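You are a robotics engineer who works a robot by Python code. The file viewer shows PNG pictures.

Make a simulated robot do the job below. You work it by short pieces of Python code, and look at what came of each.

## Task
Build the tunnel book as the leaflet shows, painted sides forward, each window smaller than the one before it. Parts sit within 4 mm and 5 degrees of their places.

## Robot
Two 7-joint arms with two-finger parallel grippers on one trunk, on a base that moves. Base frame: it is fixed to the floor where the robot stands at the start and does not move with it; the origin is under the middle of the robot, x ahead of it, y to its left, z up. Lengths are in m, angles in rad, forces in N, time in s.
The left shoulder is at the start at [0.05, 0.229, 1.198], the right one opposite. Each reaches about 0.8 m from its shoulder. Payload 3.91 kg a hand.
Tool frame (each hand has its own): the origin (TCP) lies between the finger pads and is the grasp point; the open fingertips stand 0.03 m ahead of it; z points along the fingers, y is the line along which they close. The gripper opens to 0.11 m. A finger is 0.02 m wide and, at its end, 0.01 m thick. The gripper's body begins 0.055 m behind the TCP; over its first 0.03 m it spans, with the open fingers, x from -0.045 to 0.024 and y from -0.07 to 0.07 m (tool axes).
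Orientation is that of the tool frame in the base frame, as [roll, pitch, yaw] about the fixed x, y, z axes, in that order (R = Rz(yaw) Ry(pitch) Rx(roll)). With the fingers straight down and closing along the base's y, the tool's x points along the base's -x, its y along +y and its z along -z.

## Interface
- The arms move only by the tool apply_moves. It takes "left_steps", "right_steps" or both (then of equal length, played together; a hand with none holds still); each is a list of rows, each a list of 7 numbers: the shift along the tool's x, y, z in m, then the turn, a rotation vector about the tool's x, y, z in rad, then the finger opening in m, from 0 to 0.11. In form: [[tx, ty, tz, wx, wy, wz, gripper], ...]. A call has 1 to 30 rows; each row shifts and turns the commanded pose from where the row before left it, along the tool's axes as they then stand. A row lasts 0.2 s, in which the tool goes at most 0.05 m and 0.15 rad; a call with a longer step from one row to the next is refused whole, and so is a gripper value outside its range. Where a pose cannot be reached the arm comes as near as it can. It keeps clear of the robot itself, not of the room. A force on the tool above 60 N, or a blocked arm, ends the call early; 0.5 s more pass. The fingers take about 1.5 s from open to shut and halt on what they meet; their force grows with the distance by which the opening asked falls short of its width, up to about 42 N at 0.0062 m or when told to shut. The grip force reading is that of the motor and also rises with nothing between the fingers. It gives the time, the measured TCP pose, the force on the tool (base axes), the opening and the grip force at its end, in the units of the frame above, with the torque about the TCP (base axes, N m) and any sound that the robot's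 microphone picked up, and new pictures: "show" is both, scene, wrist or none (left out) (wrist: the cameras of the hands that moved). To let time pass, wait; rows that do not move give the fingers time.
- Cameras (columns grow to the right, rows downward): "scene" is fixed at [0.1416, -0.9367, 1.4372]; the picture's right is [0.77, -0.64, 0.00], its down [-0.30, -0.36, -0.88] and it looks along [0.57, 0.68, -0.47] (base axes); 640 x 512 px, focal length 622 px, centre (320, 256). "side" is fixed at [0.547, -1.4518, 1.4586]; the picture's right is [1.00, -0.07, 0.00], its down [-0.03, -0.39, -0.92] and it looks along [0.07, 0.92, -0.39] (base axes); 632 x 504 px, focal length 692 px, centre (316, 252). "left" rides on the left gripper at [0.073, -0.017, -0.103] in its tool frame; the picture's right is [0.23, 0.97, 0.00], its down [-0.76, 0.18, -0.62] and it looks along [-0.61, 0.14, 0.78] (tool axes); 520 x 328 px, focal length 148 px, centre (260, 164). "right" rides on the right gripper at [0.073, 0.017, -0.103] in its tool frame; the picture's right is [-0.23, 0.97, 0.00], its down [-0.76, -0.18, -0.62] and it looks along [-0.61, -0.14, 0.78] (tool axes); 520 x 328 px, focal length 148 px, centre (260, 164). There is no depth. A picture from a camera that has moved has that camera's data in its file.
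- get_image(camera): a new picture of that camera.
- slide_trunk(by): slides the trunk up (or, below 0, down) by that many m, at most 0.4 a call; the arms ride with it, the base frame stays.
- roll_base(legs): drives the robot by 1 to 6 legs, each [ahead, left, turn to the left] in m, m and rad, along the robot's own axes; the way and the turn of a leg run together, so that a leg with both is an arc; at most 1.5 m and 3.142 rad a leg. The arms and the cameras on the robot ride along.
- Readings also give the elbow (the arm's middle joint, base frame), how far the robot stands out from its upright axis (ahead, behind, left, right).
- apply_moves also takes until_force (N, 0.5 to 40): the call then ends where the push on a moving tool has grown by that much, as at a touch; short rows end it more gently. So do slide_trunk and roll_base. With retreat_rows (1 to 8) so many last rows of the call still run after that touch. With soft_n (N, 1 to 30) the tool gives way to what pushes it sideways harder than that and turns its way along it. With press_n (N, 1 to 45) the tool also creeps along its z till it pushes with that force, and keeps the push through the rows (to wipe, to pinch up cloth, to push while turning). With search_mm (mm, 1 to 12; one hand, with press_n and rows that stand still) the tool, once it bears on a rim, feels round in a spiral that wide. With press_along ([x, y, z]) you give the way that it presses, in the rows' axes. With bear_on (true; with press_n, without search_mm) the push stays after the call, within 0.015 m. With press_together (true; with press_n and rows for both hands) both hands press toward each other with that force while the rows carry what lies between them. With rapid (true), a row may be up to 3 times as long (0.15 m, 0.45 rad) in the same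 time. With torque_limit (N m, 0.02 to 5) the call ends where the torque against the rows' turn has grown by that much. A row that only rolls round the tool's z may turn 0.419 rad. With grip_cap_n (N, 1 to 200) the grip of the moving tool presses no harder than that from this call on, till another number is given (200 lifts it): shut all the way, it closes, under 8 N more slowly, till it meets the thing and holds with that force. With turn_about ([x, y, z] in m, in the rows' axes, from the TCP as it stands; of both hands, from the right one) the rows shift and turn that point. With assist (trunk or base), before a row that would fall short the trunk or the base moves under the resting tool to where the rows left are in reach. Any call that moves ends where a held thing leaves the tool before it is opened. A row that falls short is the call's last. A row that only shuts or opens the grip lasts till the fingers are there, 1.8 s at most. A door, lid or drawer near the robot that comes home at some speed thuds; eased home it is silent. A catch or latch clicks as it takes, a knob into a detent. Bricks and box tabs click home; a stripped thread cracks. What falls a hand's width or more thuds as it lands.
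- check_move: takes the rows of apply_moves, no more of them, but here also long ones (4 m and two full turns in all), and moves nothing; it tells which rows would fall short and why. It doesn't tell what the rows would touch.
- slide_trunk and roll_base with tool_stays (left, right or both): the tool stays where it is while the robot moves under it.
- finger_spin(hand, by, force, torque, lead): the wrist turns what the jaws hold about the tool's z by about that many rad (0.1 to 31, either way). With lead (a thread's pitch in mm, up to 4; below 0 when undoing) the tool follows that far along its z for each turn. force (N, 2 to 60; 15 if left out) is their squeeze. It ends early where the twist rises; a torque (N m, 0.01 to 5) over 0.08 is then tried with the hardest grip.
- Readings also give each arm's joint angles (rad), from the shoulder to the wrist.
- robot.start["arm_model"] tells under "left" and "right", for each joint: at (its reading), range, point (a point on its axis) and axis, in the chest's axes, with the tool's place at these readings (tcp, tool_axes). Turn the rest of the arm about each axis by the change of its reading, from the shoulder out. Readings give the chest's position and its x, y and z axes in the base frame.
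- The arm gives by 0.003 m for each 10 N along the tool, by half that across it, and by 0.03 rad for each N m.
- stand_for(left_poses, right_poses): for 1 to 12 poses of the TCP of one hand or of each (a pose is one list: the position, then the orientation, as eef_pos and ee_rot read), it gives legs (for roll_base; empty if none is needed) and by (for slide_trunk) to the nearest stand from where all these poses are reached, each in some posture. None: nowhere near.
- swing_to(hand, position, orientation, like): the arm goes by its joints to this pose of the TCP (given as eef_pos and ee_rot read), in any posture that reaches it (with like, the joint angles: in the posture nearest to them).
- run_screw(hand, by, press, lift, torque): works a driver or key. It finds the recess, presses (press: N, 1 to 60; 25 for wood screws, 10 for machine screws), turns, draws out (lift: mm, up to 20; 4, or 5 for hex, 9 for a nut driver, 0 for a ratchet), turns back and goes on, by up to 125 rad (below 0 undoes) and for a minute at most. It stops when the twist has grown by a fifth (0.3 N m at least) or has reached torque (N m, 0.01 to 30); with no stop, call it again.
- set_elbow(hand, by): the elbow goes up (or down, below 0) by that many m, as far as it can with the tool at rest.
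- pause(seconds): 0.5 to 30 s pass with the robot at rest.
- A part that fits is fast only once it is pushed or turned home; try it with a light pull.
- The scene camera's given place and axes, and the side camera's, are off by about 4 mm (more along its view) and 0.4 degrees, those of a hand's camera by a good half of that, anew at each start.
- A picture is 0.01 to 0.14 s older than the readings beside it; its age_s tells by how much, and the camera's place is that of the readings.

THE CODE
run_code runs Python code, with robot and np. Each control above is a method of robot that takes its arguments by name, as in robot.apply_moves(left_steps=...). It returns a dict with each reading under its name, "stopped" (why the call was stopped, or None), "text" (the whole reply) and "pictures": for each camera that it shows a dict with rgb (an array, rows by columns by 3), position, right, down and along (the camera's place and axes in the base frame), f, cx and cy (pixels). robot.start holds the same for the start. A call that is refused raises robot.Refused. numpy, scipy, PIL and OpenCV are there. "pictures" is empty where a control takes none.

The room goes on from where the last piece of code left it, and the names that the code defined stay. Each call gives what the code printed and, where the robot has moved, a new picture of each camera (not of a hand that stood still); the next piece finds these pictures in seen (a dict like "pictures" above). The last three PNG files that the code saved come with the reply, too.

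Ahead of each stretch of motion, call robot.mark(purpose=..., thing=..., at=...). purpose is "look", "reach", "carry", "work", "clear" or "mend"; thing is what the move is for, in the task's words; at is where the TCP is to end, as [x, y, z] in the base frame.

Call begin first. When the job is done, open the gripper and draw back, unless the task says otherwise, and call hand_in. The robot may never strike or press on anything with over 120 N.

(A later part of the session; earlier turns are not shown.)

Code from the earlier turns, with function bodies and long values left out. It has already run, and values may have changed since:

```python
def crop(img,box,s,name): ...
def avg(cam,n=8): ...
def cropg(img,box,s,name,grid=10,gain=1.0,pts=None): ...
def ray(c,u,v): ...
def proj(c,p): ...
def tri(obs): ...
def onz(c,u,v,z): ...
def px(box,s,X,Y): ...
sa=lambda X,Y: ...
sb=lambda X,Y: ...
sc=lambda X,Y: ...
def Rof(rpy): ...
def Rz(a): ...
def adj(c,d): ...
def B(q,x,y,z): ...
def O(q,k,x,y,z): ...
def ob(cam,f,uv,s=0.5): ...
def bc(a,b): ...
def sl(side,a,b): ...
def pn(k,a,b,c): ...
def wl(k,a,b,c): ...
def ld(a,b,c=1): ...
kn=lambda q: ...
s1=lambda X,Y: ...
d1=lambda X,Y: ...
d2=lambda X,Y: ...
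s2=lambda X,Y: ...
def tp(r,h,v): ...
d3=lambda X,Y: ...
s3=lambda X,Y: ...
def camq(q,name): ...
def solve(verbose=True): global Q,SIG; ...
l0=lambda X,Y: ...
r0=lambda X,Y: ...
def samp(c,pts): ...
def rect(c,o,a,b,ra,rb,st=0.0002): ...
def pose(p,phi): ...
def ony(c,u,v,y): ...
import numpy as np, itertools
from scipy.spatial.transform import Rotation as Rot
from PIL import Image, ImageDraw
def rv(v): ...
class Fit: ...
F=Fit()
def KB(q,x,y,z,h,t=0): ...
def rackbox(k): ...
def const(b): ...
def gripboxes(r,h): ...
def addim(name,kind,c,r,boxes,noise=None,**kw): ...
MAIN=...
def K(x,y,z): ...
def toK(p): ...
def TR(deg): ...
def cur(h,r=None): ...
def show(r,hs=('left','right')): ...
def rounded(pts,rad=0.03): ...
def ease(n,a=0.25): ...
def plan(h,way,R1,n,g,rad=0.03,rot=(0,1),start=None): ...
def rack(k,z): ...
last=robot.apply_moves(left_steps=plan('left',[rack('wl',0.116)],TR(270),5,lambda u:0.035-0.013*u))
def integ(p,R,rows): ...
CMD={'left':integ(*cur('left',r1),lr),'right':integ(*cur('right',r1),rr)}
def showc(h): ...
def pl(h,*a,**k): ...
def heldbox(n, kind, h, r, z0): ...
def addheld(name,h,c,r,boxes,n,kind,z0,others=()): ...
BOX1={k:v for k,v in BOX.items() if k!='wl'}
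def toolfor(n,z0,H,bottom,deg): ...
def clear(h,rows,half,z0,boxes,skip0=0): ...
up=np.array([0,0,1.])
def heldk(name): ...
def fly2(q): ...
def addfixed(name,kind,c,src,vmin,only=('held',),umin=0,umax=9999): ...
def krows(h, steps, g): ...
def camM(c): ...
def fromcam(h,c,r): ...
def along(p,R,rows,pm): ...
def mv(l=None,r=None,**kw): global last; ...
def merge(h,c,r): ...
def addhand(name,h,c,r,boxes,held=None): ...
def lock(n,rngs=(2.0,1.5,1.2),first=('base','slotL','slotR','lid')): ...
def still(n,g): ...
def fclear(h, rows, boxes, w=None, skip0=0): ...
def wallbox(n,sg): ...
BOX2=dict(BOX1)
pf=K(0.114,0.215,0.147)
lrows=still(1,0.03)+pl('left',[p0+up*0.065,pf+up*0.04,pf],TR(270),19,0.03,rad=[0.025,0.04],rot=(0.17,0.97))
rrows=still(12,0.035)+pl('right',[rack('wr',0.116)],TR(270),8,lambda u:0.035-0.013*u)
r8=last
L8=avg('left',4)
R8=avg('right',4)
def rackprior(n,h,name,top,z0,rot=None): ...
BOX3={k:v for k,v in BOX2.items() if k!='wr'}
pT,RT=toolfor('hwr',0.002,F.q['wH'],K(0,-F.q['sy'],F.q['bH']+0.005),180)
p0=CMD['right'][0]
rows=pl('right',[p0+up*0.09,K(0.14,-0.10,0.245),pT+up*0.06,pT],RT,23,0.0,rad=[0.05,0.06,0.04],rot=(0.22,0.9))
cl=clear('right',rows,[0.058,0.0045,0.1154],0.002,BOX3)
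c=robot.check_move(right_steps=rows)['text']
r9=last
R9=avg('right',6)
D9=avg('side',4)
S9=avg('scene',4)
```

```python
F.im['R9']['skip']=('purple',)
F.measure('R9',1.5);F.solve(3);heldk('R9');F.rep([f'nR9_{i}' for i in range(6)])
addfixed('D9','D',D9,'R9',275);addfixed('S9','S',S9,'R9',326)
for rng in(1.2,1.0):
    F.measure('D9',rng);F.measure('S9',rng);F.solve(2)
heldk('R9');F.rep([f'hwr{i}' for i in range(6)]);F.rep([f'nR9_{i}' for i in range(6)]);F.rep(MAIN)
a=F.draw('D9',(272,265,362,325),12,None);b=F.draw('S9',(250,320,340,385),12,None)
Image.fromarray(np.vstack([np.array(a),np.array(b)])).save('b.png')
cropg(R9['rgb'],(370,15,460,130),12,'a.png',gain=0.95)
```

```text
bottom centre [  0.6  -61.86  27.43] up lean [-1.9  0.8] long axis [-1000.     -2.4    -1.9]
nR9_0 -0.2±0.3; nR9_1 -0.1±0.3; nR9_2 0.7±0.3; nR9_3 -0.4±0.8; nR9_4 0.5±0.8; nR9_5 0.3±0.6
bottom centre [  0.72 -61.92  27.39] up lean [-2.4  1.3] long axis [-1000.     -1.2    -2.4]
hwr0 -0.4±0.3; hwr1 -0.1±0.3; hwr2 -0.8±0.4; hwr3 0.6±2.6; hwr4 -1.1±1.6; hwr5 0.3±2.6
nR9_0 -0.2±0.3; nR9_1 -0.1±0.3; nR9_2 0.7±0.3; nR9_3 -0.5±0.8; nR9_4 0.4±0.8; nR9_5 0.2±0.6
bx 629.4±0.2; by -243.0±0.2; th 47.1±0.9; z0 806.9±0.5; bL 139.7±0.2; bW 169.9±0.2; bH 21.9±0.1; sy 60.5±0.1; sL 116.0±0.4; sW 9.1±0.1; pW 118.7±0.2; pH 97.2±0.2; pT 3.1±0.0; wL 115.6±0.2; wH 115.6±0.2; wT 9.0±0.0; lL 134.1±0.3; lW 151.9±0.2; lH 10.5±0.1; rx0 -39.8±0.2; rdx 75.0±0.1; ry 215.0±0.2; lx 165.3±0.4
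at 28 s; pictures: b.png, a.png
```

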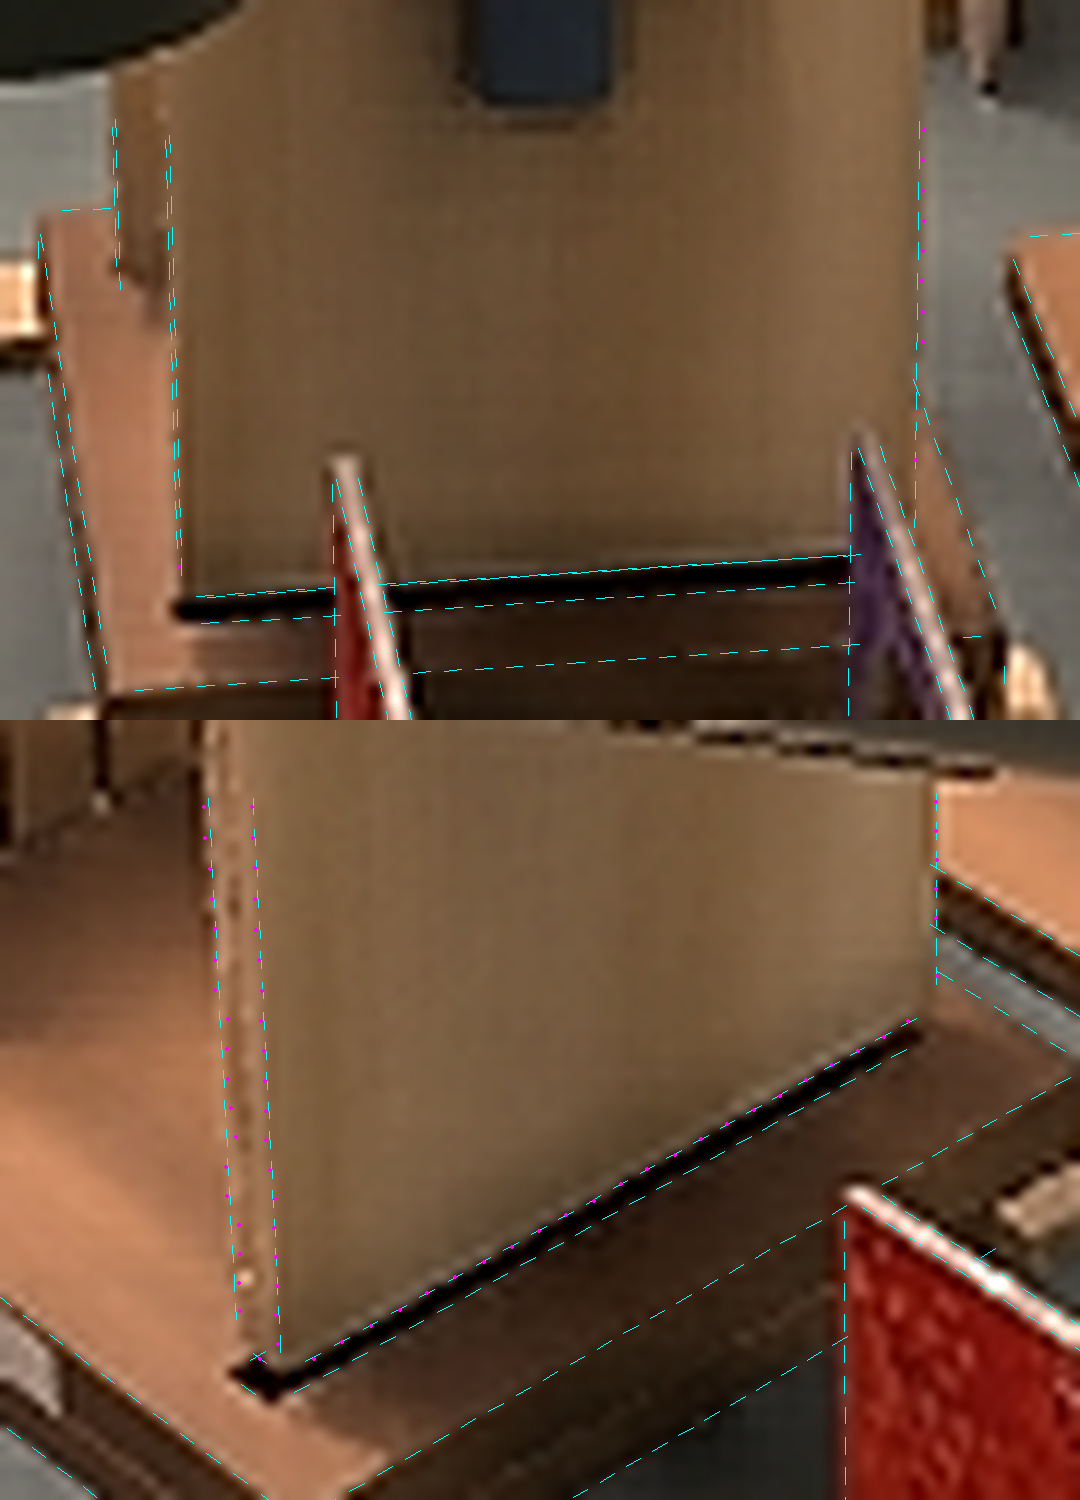

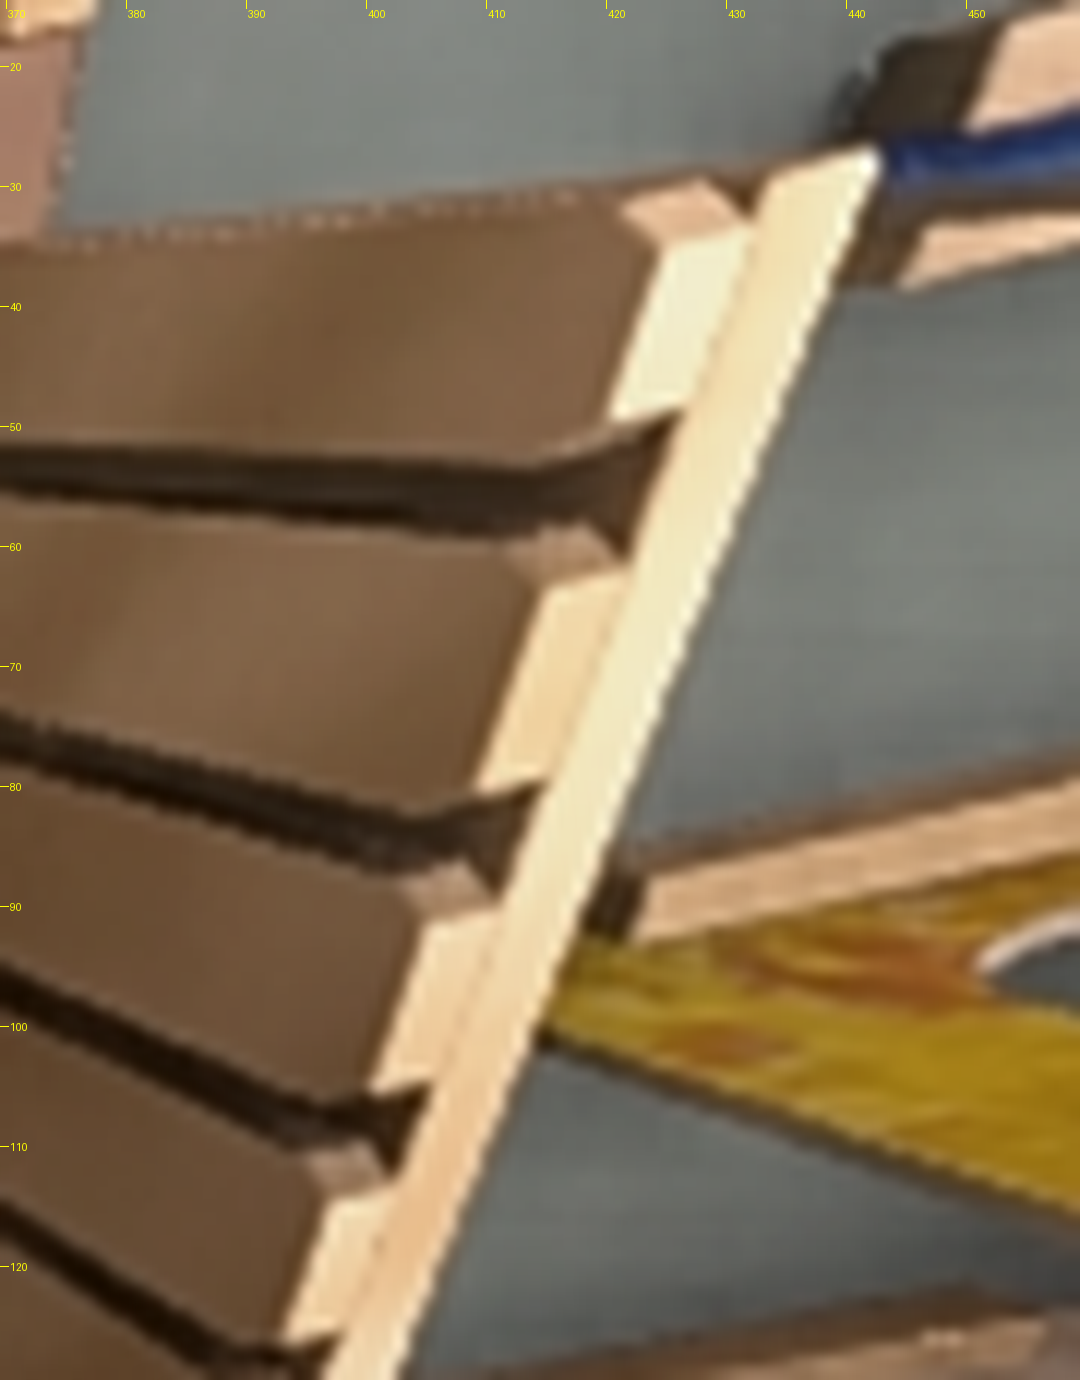

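```python
robot.mark(purpose='carry',thing='right side wall',at=[float(x) for x in K(0,-0.0605,0.126)])
mv(r=krows('right',[(-0.7,1.35,-1.2)]+[(0,0,-1.2)]*5+[(0,0,-2.2)]*6,0.0),until_force=6)
r10=last;R10=avg('right',6);S10=avg('scene',3)
addhand('R10','right',R10,r10,BOX3,('hwr','w',0.002));lock('R10');F.solve(2);heldk('R10');F.rep([f'nR10_{i}' for i in range(6)])
F.draw('R10',(200,0,520,210),5,'a.png');cropg(S10['rgb'],(250,320,340,385),12,'b.png',gain=1.4)
```

```text
right kit [ -1.2 -59.8 126.8] yaw 180.09 zlean(mrad) [ 0.  -0.6] Fk [-0.3 -0.9  0.2] M [-0.07, 0.0, -0.03] w 0.0082 gf 42.5 j [1.204, 0.581, -1.4, 1.962, 1.274, -1.655, 1.299]
stopped: stopped in row 12 (right hand): the force on the tool changed by as much as was asked; the commanded pose now lies on the row's line, as far along as the tool got t 31.6
  | right joints allow a turn about the tool's z of: [1.745, -4.363]
  | stopped in row 12 (right hand): the force on the tool changed by as much as was asked; the commanded pose now lies on the row's line, as far along as the tool got
  cmd right [ -1.2 -59.2 126.8] yaw 180.01 [-0.5 -0. ]
bottom centre [ -0.12 -60.48  10.08] up lean [-1.1  4.3] long axis [-1000.     -0.5    -1.1]
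nR10_0 -0.1±0.3; nR10_1 0.1±0.3; nR10_2 0.0±0.3; nR10_3 -0.4±0.7; nR10_4 0.1±0.7; nR10_5 -0.8±0.5
at 32 s; pictures: scene, right, side, a.png, b.png
```

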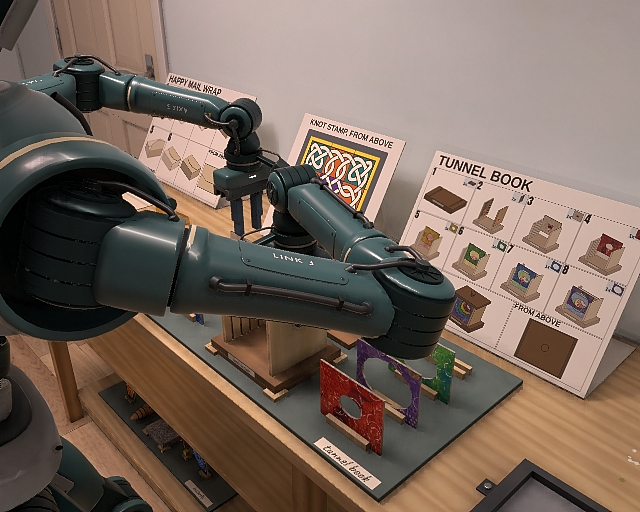

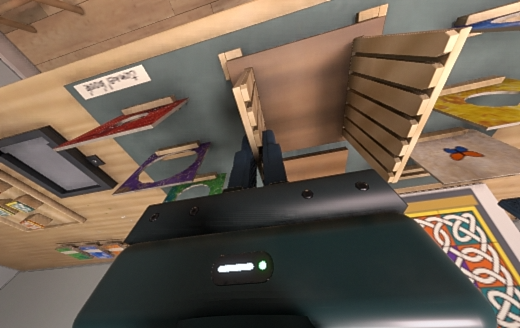

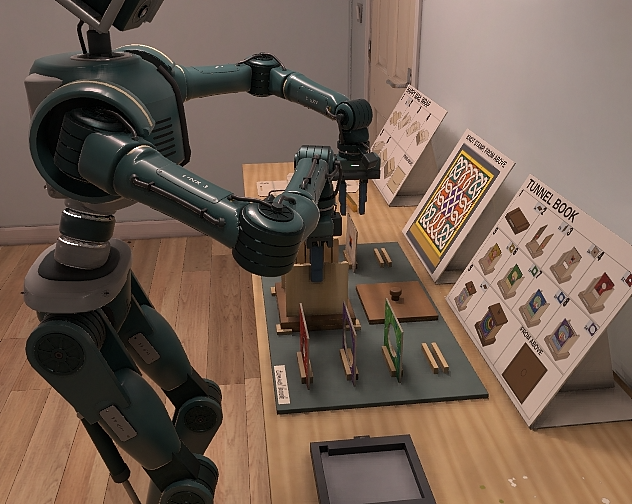

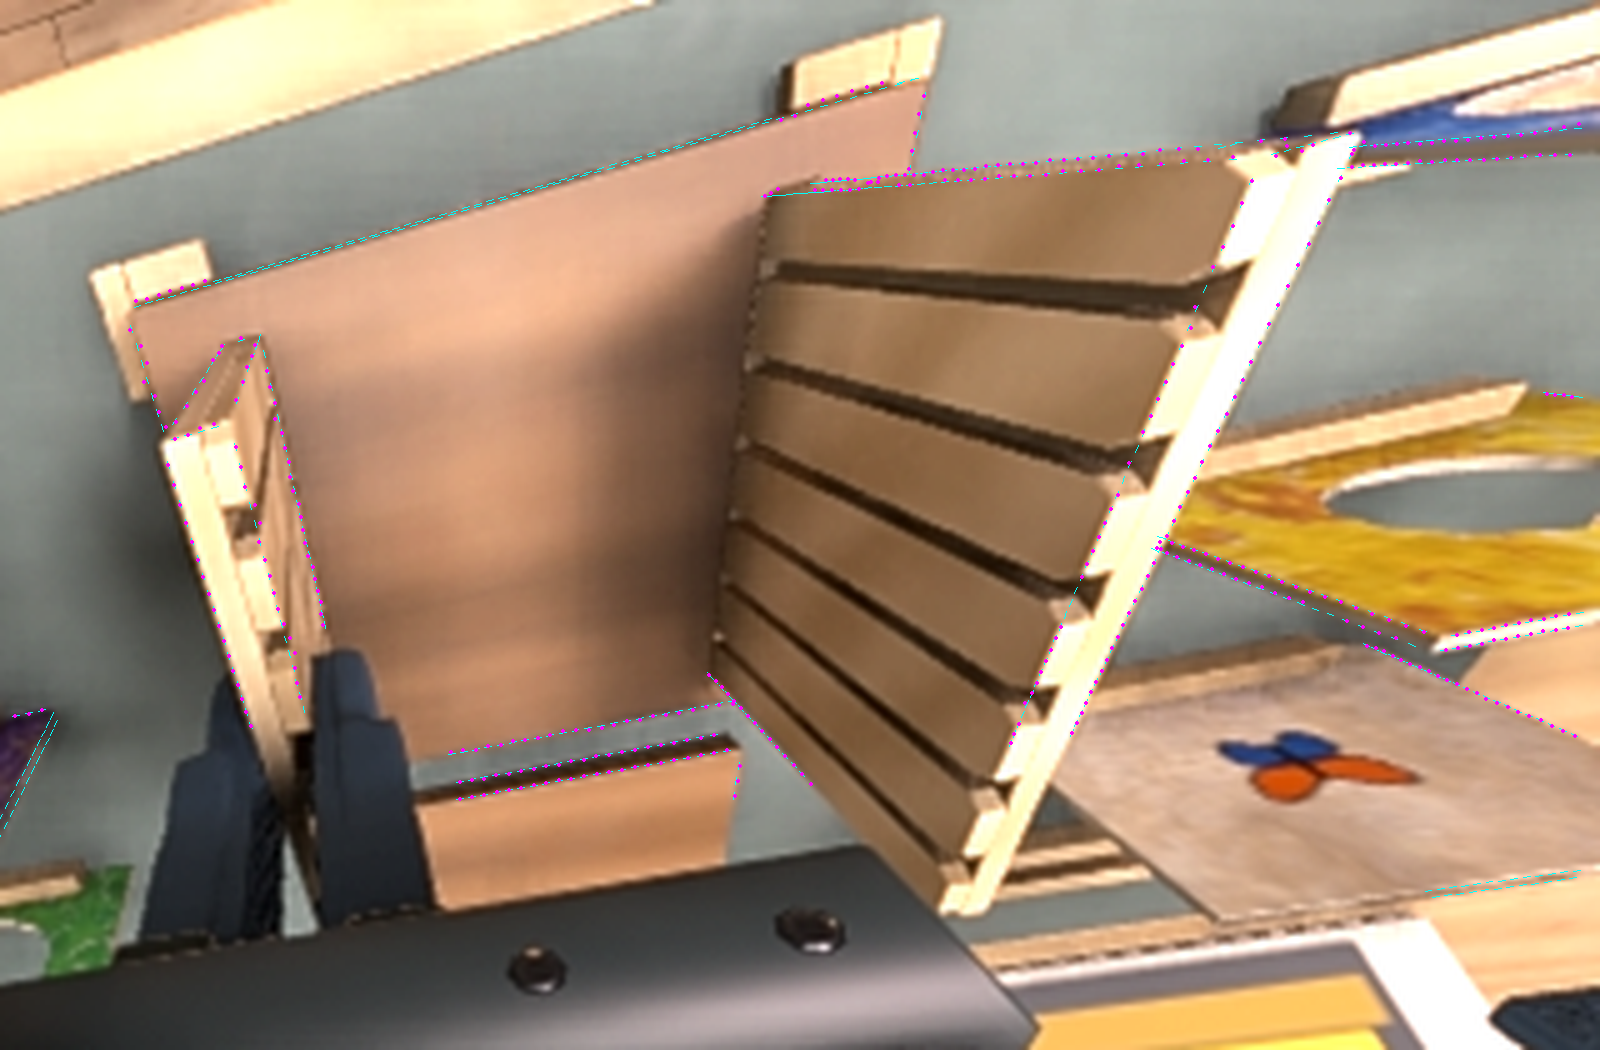

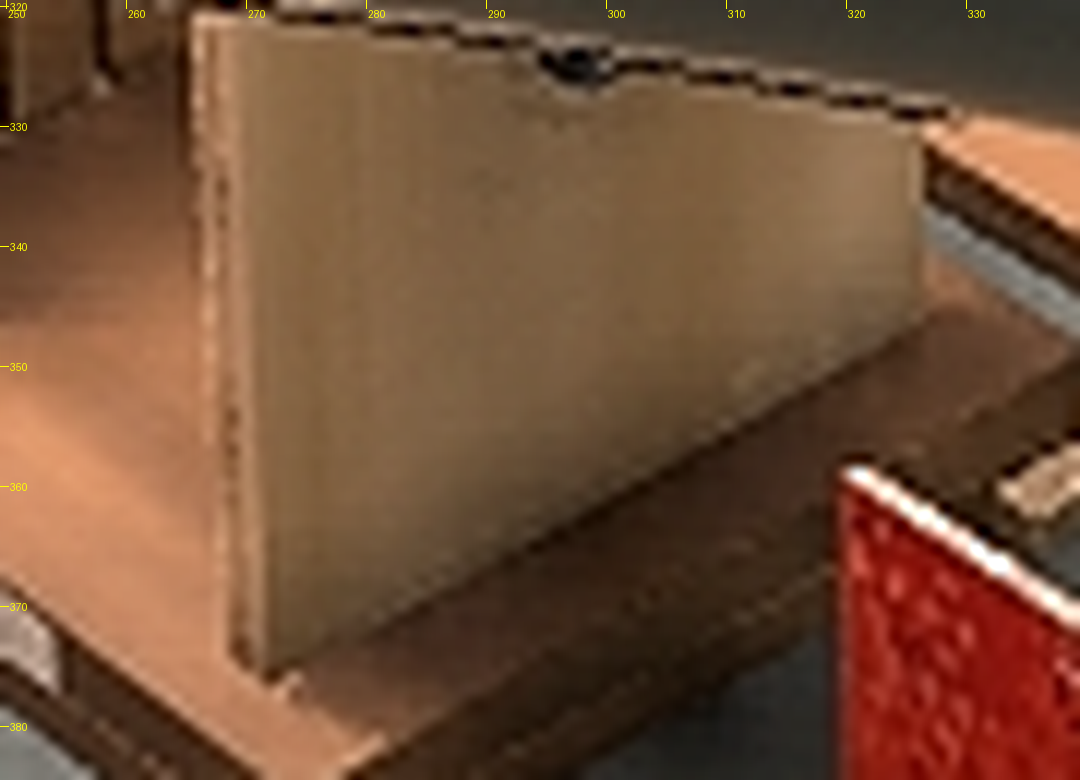

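```python
BOX4=dict(BOX3);BOX4['WR']=wallbox('WR',-1);del BOX4['slotR'];F.par('WR_z',0.0102,0.0004)
GZ=0.107
p0=CMD['right'][0];pr=rack('red',0.147)
rrows=pl('right',[p0+up*0.065,pr+up*0.04,pr],TR(270),19,0.03,rad=[0.025,0.04],rot=(0.2,0.98))
pg=K(0.1103,0.2155,GZ)
lrows=still(12,0.03)+pl('left',[pg],TR(270),7,lambda u:0.03-0.008*u)
cl=fclear('right',rrows,BOX4);print(cl,fclear('left',lrows,BOX4))
c=robot.check_move(left_steps=lrows,right_steps=rrows)['text'];print(c)
assert 'every row' in c and min(v[0] for v in cl.values())>0.008
robot.mark(purpose='clear',thing='right side wall',at=[float(x) for x in p0+up*0.065])
mv(r=still(1,0.03))
robot.mark(purpose='reach',thing='butterfly panel and red panel',at=[float(x) for x in pg])
mv(l=lrows,r=rrows)
r11=last;L11=avg('left',4);R11=avg('right',4)
addhand('L11','left',L11,r11,BOX4);addhand('R11','right',R11,r11,BOX4)
lock('R11',first=('base','lid','green','purple'));lock('L11',first=('base','lid','yellow','blue'));F.solve(2)
F.rep(['fly2_x','fly2_y','fly2_t','fly2_l']);F.rep([w+s for w in('WL_','WR_') for s in'xyztl']);F.rep(MAIN[:4])
for n in('L11','R11'): print(n,np.round(Fit.v6(F.q,F.im[n]['noise'])*1000,1))
F.draw('L11',(180,0,460,200),5,'a.png');F.draw('R11',(60,0,340,200),5,'b.png')
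```

```text
{'red': (0.0239, 18), 'WR': (0.0091, 0)} {'fly': (0.0057, 18)}
every row is in reach
right kit [ -1.3 -59.6 126.8] yaw 180.08 zlean(mrad) [ 0.  -0.6] Fk [0.4 0.3 0. ] M [-0.01, -0.05, 0.02] w 0.0299 gf 0.0 j [1.204, 0.581, -1.4, 1.962, 1.274, -1.655, 1.299]
stopped: None t 32.4
  | left_mean force: [-0.06, -0.25, 0.25]
  | right_mean force: [0.05, -0.24, 0.09]
  | right joints allow a turn about the tool's z of: [1.745, -4.363]
  cmd right [ -1.2 -59.1 126.8] yaw 180.01 [-0.5 -0. ]
left kit [110.2 215.  109.2] yaw 270.38 zlean(mrad) [0.6 2. ] Fk [ 0.6  0.4 -1.2] M [0.0, 0.0, -0.05] w 0.0226 gf 0.0 j [1.489, 0.681, -1.754, 1.616, -1.648, 1.339, -0.571]
right kit [ -39.6 -216.2  147.6] yaw 270.04 zlean(mrad) [-3.6  6. ] Fk [-0.5 -0.1  0.2] M [0.0, -0.02, 0.01] w 0.0299 gf 0.1 j [1.189, 1.14, -1.34, 2.194, 1.377, -1.564, -0.581]
stopped: None t 36.8
  | left joints allow a turn about the tool's z of: [2.443, -3.491]
  | right joints allow a turn about the tool's z of: [3.491, -2.443]
  cmd left [110.3 215.5 107. ] yaw 270.00 [-0.  0.]
  cmd right [ -39.8 -214.8  147. ] yaw 270.00 [-0.  0.]
fly2_x -0.2±0.3; fly2_y 0.8±0.4; fly2_t -4.5±2.2; fly2_l 41.9±2.4
WL_x 0.1±0.1; WL_y -0.2±0.2; WL_z 10.5±0.3; WL_t -0.5±1.2; WL_l 2.5±3.4; WR_x 0.0±0.5; WR_y 0.0±0.4; WR_z 10.2±0.4; WR_t 0.0±3.0; WR_l 0.0±15.0
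bx 629.4±0.2; by -243.0±0.2; th 47.1±0.8; z0 806.9±0.5
L11 [-0.5 -0.1 -0.5  0.1 -0.3 -0.2]
R11 [ 0.1  0.1  0.2 -0.4  0.4  0. ]
at 37 s; pictures: scene, right, left, side, a.png, b.png
```

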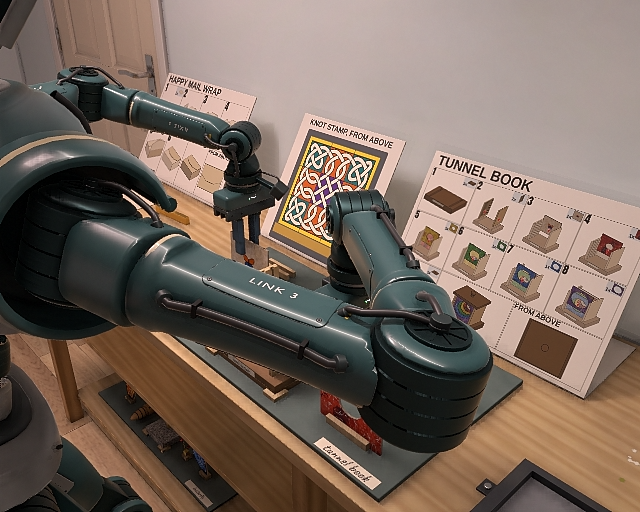

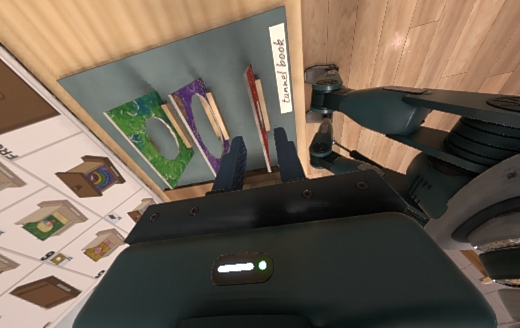

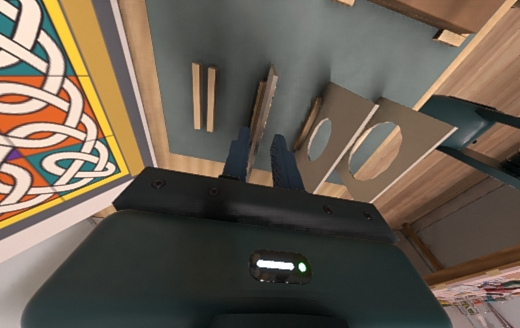

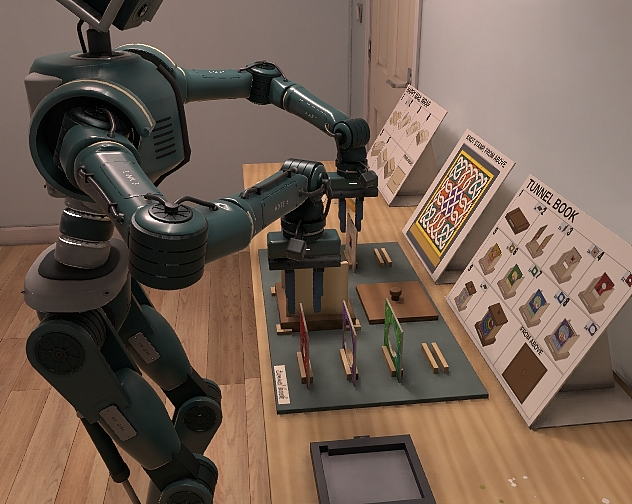

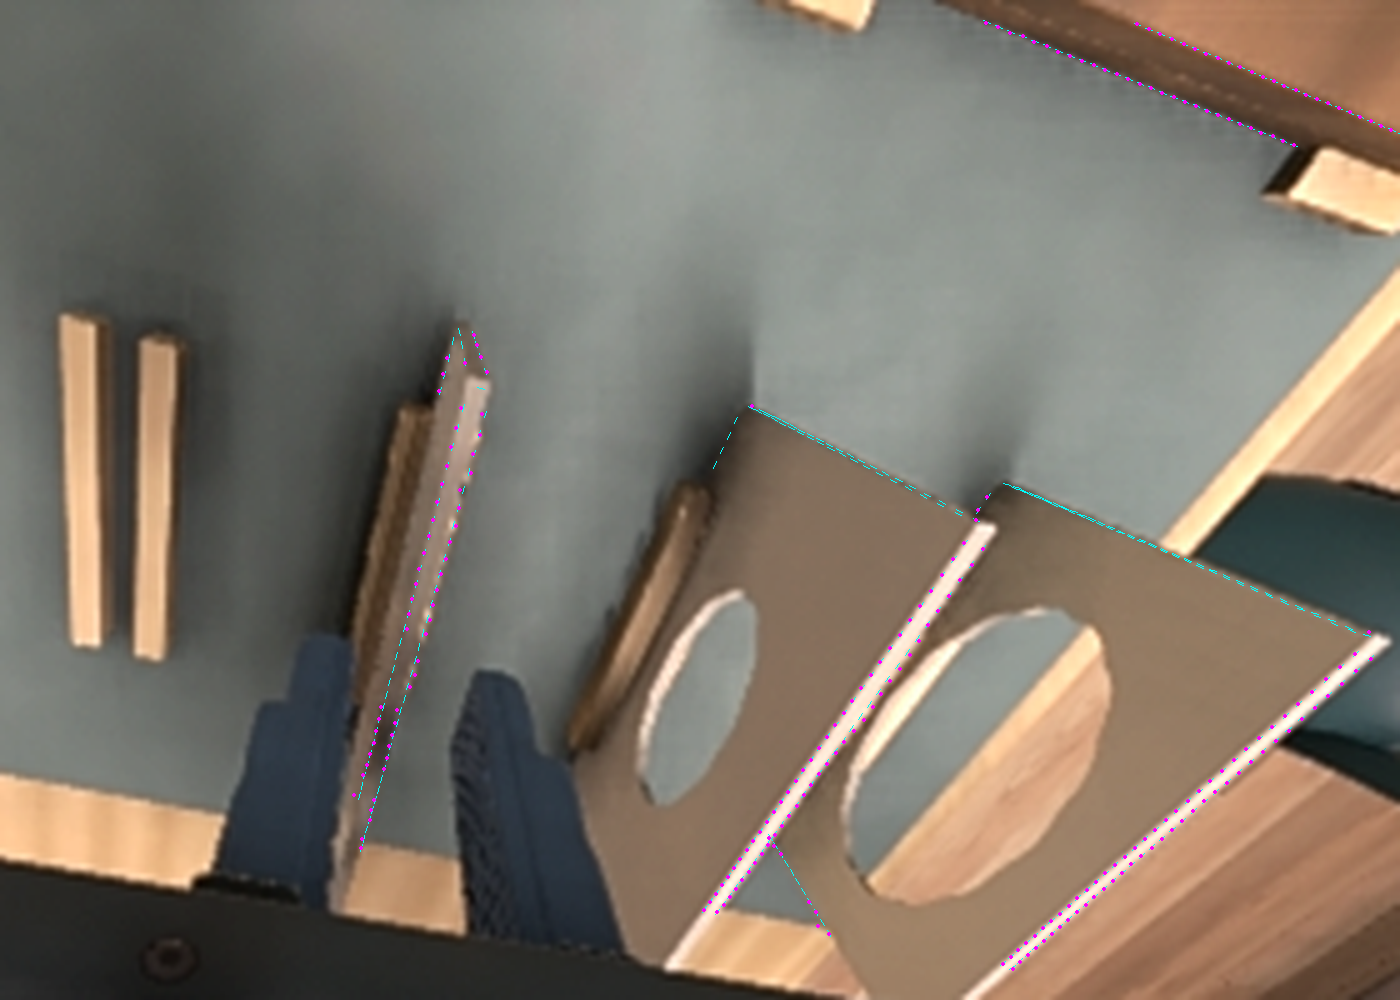

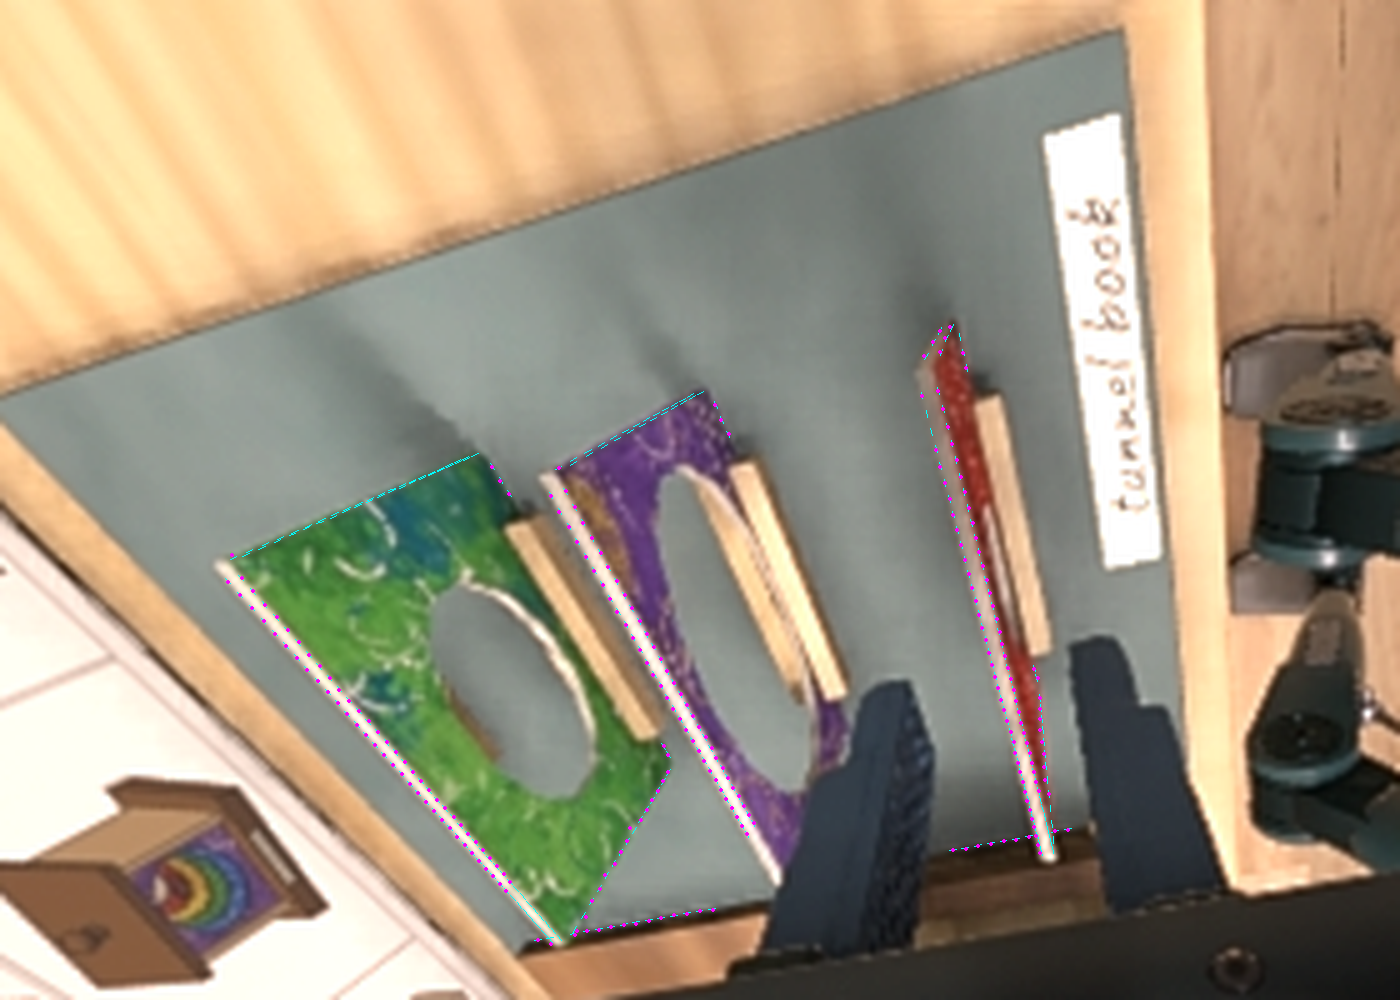

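```python
WTOP=0.1258
def carry_panel(h,key,gx,gname,boxes,top=None,hover=0.004):
    n='h'+key;rackprior(n,h,gname,rack(key,F.q['pH']) if top is None else top,0.010)
    bx={k:v for k,v in boxes.items() if k!=key}
    pT,RT=toolfor(n,0.010,F.q['pH'],K(gx,0,WTOP+hover),270)
    p0=CMD[h][0];k0=toK(p0)
    rows=pl(h,[K(k0[0],k0[1]*0.97,0.265),K(gx,0,0.272),pT],RT,17,0.0,rad=[0.05,0.035])
    cl=clear(h,rows[:-3],[0.0594,0.0015,0.097],0.010,bx);print(cl)
    c=robot.check_move(**{h+'_steps':rows})['text'];print(c)
    assert 'every row' in c and min([v[0] for k,v in cl.items()]+[1])>0.012
    return rows,pT,bx
def look(name,h,bx,held=None,first=('base','lid'),n=6):
    c=avg(h,n);addhand(name,h,c,last,bx,held);lock(name,first=first)
    for rng in(1.5,1.2): F.measure(name,rng);F.solve(2)
    print(name,'noise',np.round(Fit.v6(F.q,F.im[name]['noise'])*1000,1),F.im[name]['rms'])
    if held: F.rep([f'{held[0]}{i}' for i in range(6)]);heldk(name)
    F.rep([w+s for w in('WL_','WR_') for s in'xyztl'])
rows,pT,BOX5=carry_panel('left','fly',0.045,'L11',BOX4,top=K(0.110,0.2158,F.q['pH']))
robot.mark(purpose='reach',thing='butterfly panel',at=[float(x) for x in CMD['left'][0]])
mv(l=still(1,0.0))
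assert 0.0005<last['left_grip_width']<0.005
robot.mark(purpose='carry',thing='butterfly panel',at=[float(x) for x in pT])
mv(l=rows)
look('L12','left',BOX5,('hfly','p',0.010))
F.draw('L12',(160,0,440,200),6,'a.png')
```

```text
prior [-0.5601 -0.4046  0.9491] [-1.8745  2.2078  7.5619]
{'WL': (np.float64(0.0326), 13), 'WR': (np.float64(0.0336), 13)}
every row is in reach
left kit [110.4 215.  109.1] yaw 270.33 zlean(mrad) [1.6 2. ] Fk [ 0.5 -0.  -0.4] M [0.03, -0.04, -0.01] w 0.0019 gf 42.1 j [1.489, 0.681, -1.754, 1.616, -1.649, 1.339, -0.572]
stopped: None t 37.5
  | left_mean force: [0.35, 0.11, 0.14]
  | right_mean force: [0.06, 0.13, 0.27]
  | left joints allow a turn about the tool's z of: [2.443, -3.491]
  cmd left [110.3 215.5 107. ] yaw 270.00 [-0.  0.]
left kit [ 47.3  -2.1 239.2] yaw 270.38 zlean(mrad) [0.6 2. ] Fk [-0.  -0.7 -0.5] M [-0.01, 0.01, 0.02] w 0.0019 gf 42.0 j [1.714, 0.145, -1.62, 1.524, -1.428, 1.552, -0.147]
stopped: None t 41.2
  | left joints allow a turn about the tool's z of: [2.793, -3.142]
  cmd left [ 45.   -0.6 237.9] yaw 270.00 [-0.   2.2]
L12 noise [-0.6 -0.6  0.7 -0.6  0.7 -0.1] (265, 0.2236162257919706)
hfly0 0.3±0.3; hfly1 -0.0±0.2; hfly2 1.0±0.5; hfly3 -0.7±1.9; hfly4 2.3±1.9; hfly5 0.8±3.1
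bottom centre [ 46.3   -2.84 131.03] up lean [-0.2  1.6] long axis [    5.6 -1000.      1.6]
WL_x 0.1±0.1; WL_y -0.2±0.2; WL_z 10.6±0.3; WL_t -0.4±1.1; WL_l 2.0±3.2; WR_x -0.0±0.4; WR_y -0.0±0.4; WR_z 10.2±0.4; WR_t 1.0±2.0; WR_l -1.5±3.4
at 41 s; pictures: scene, left, side, a.png
```

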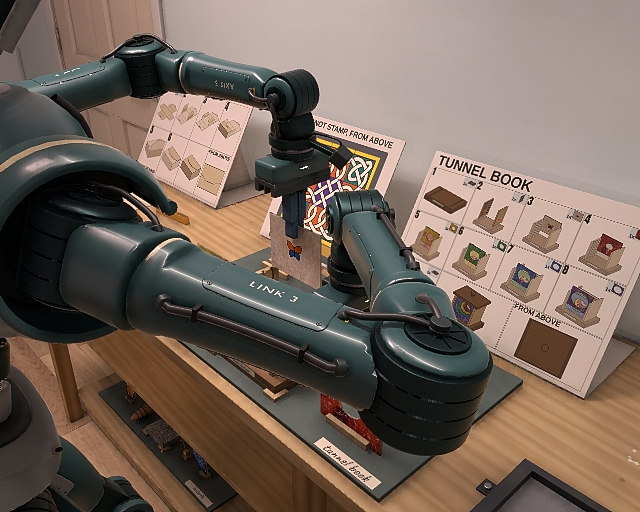

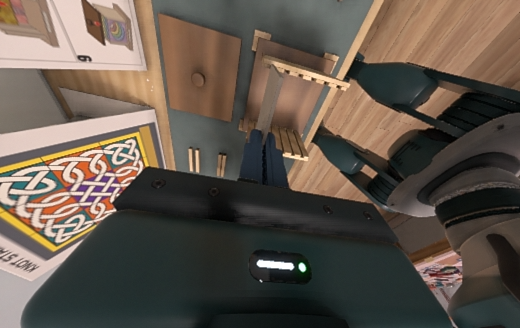

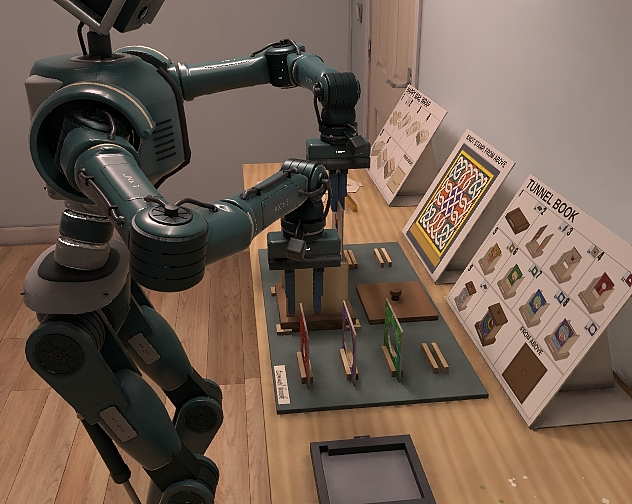

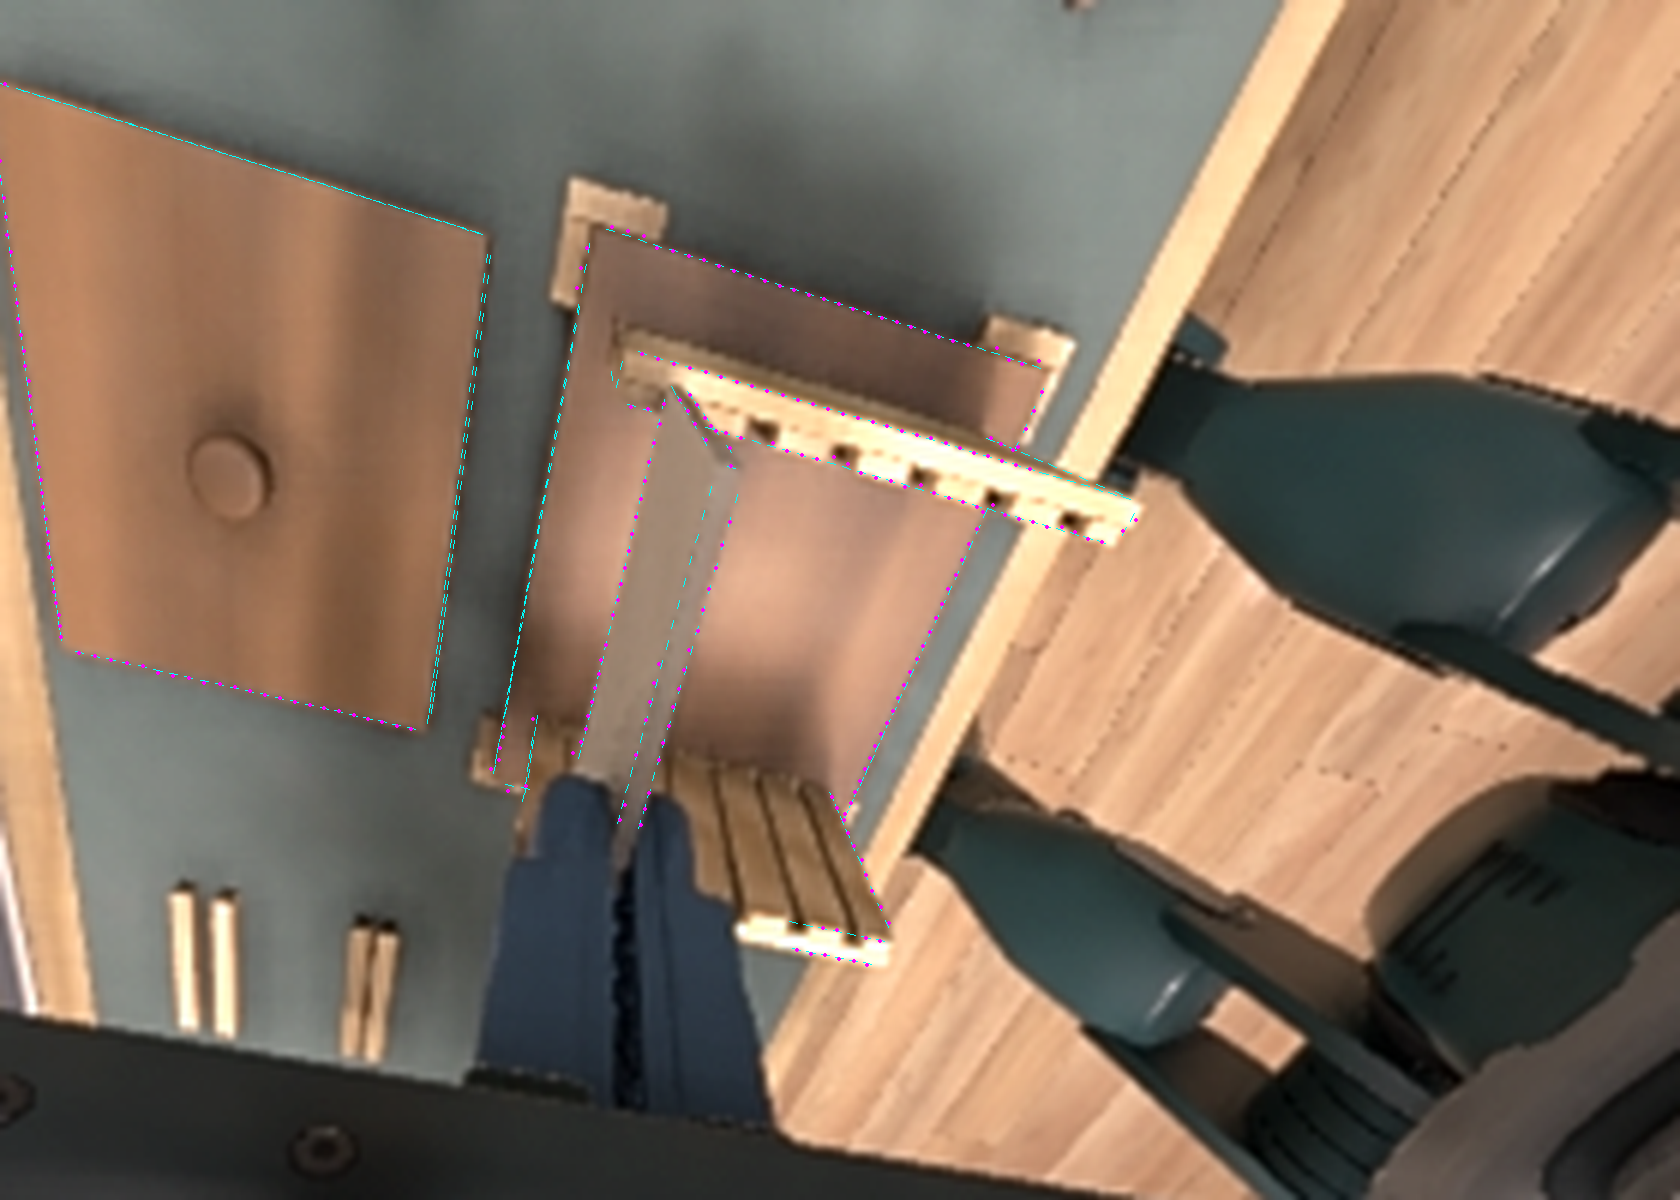

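```python
a=F.draw('L12',(255,48,305,98),16,None,gain=1.0);cropg(F.im['L12']['c']['rgb'],(255,48,305,98),16,'b.png',gain=1.0)
Image.fromarray(np.hstack([np.array(a),np.array(Image.open('b.png'))])).save('a.png')
rr_=robot.get_image(camera='left');print(rr_['text'])
S12=avg('scene',4);D12=avg('side',4)
addfixed('S12','S',S12,'L12',228);addfixed('D12','D',D12,'L12',190)
a=F.draw('S12',(255,205,335,300),9,None);b=F.draw('D12',(300,175,380,270),9,None)
Image.fromarray(np.hstack([np.array(a),np.array(b)])).save('b.png')
```

```text
taken
at 41 s; pictures: a.png, b.png
```

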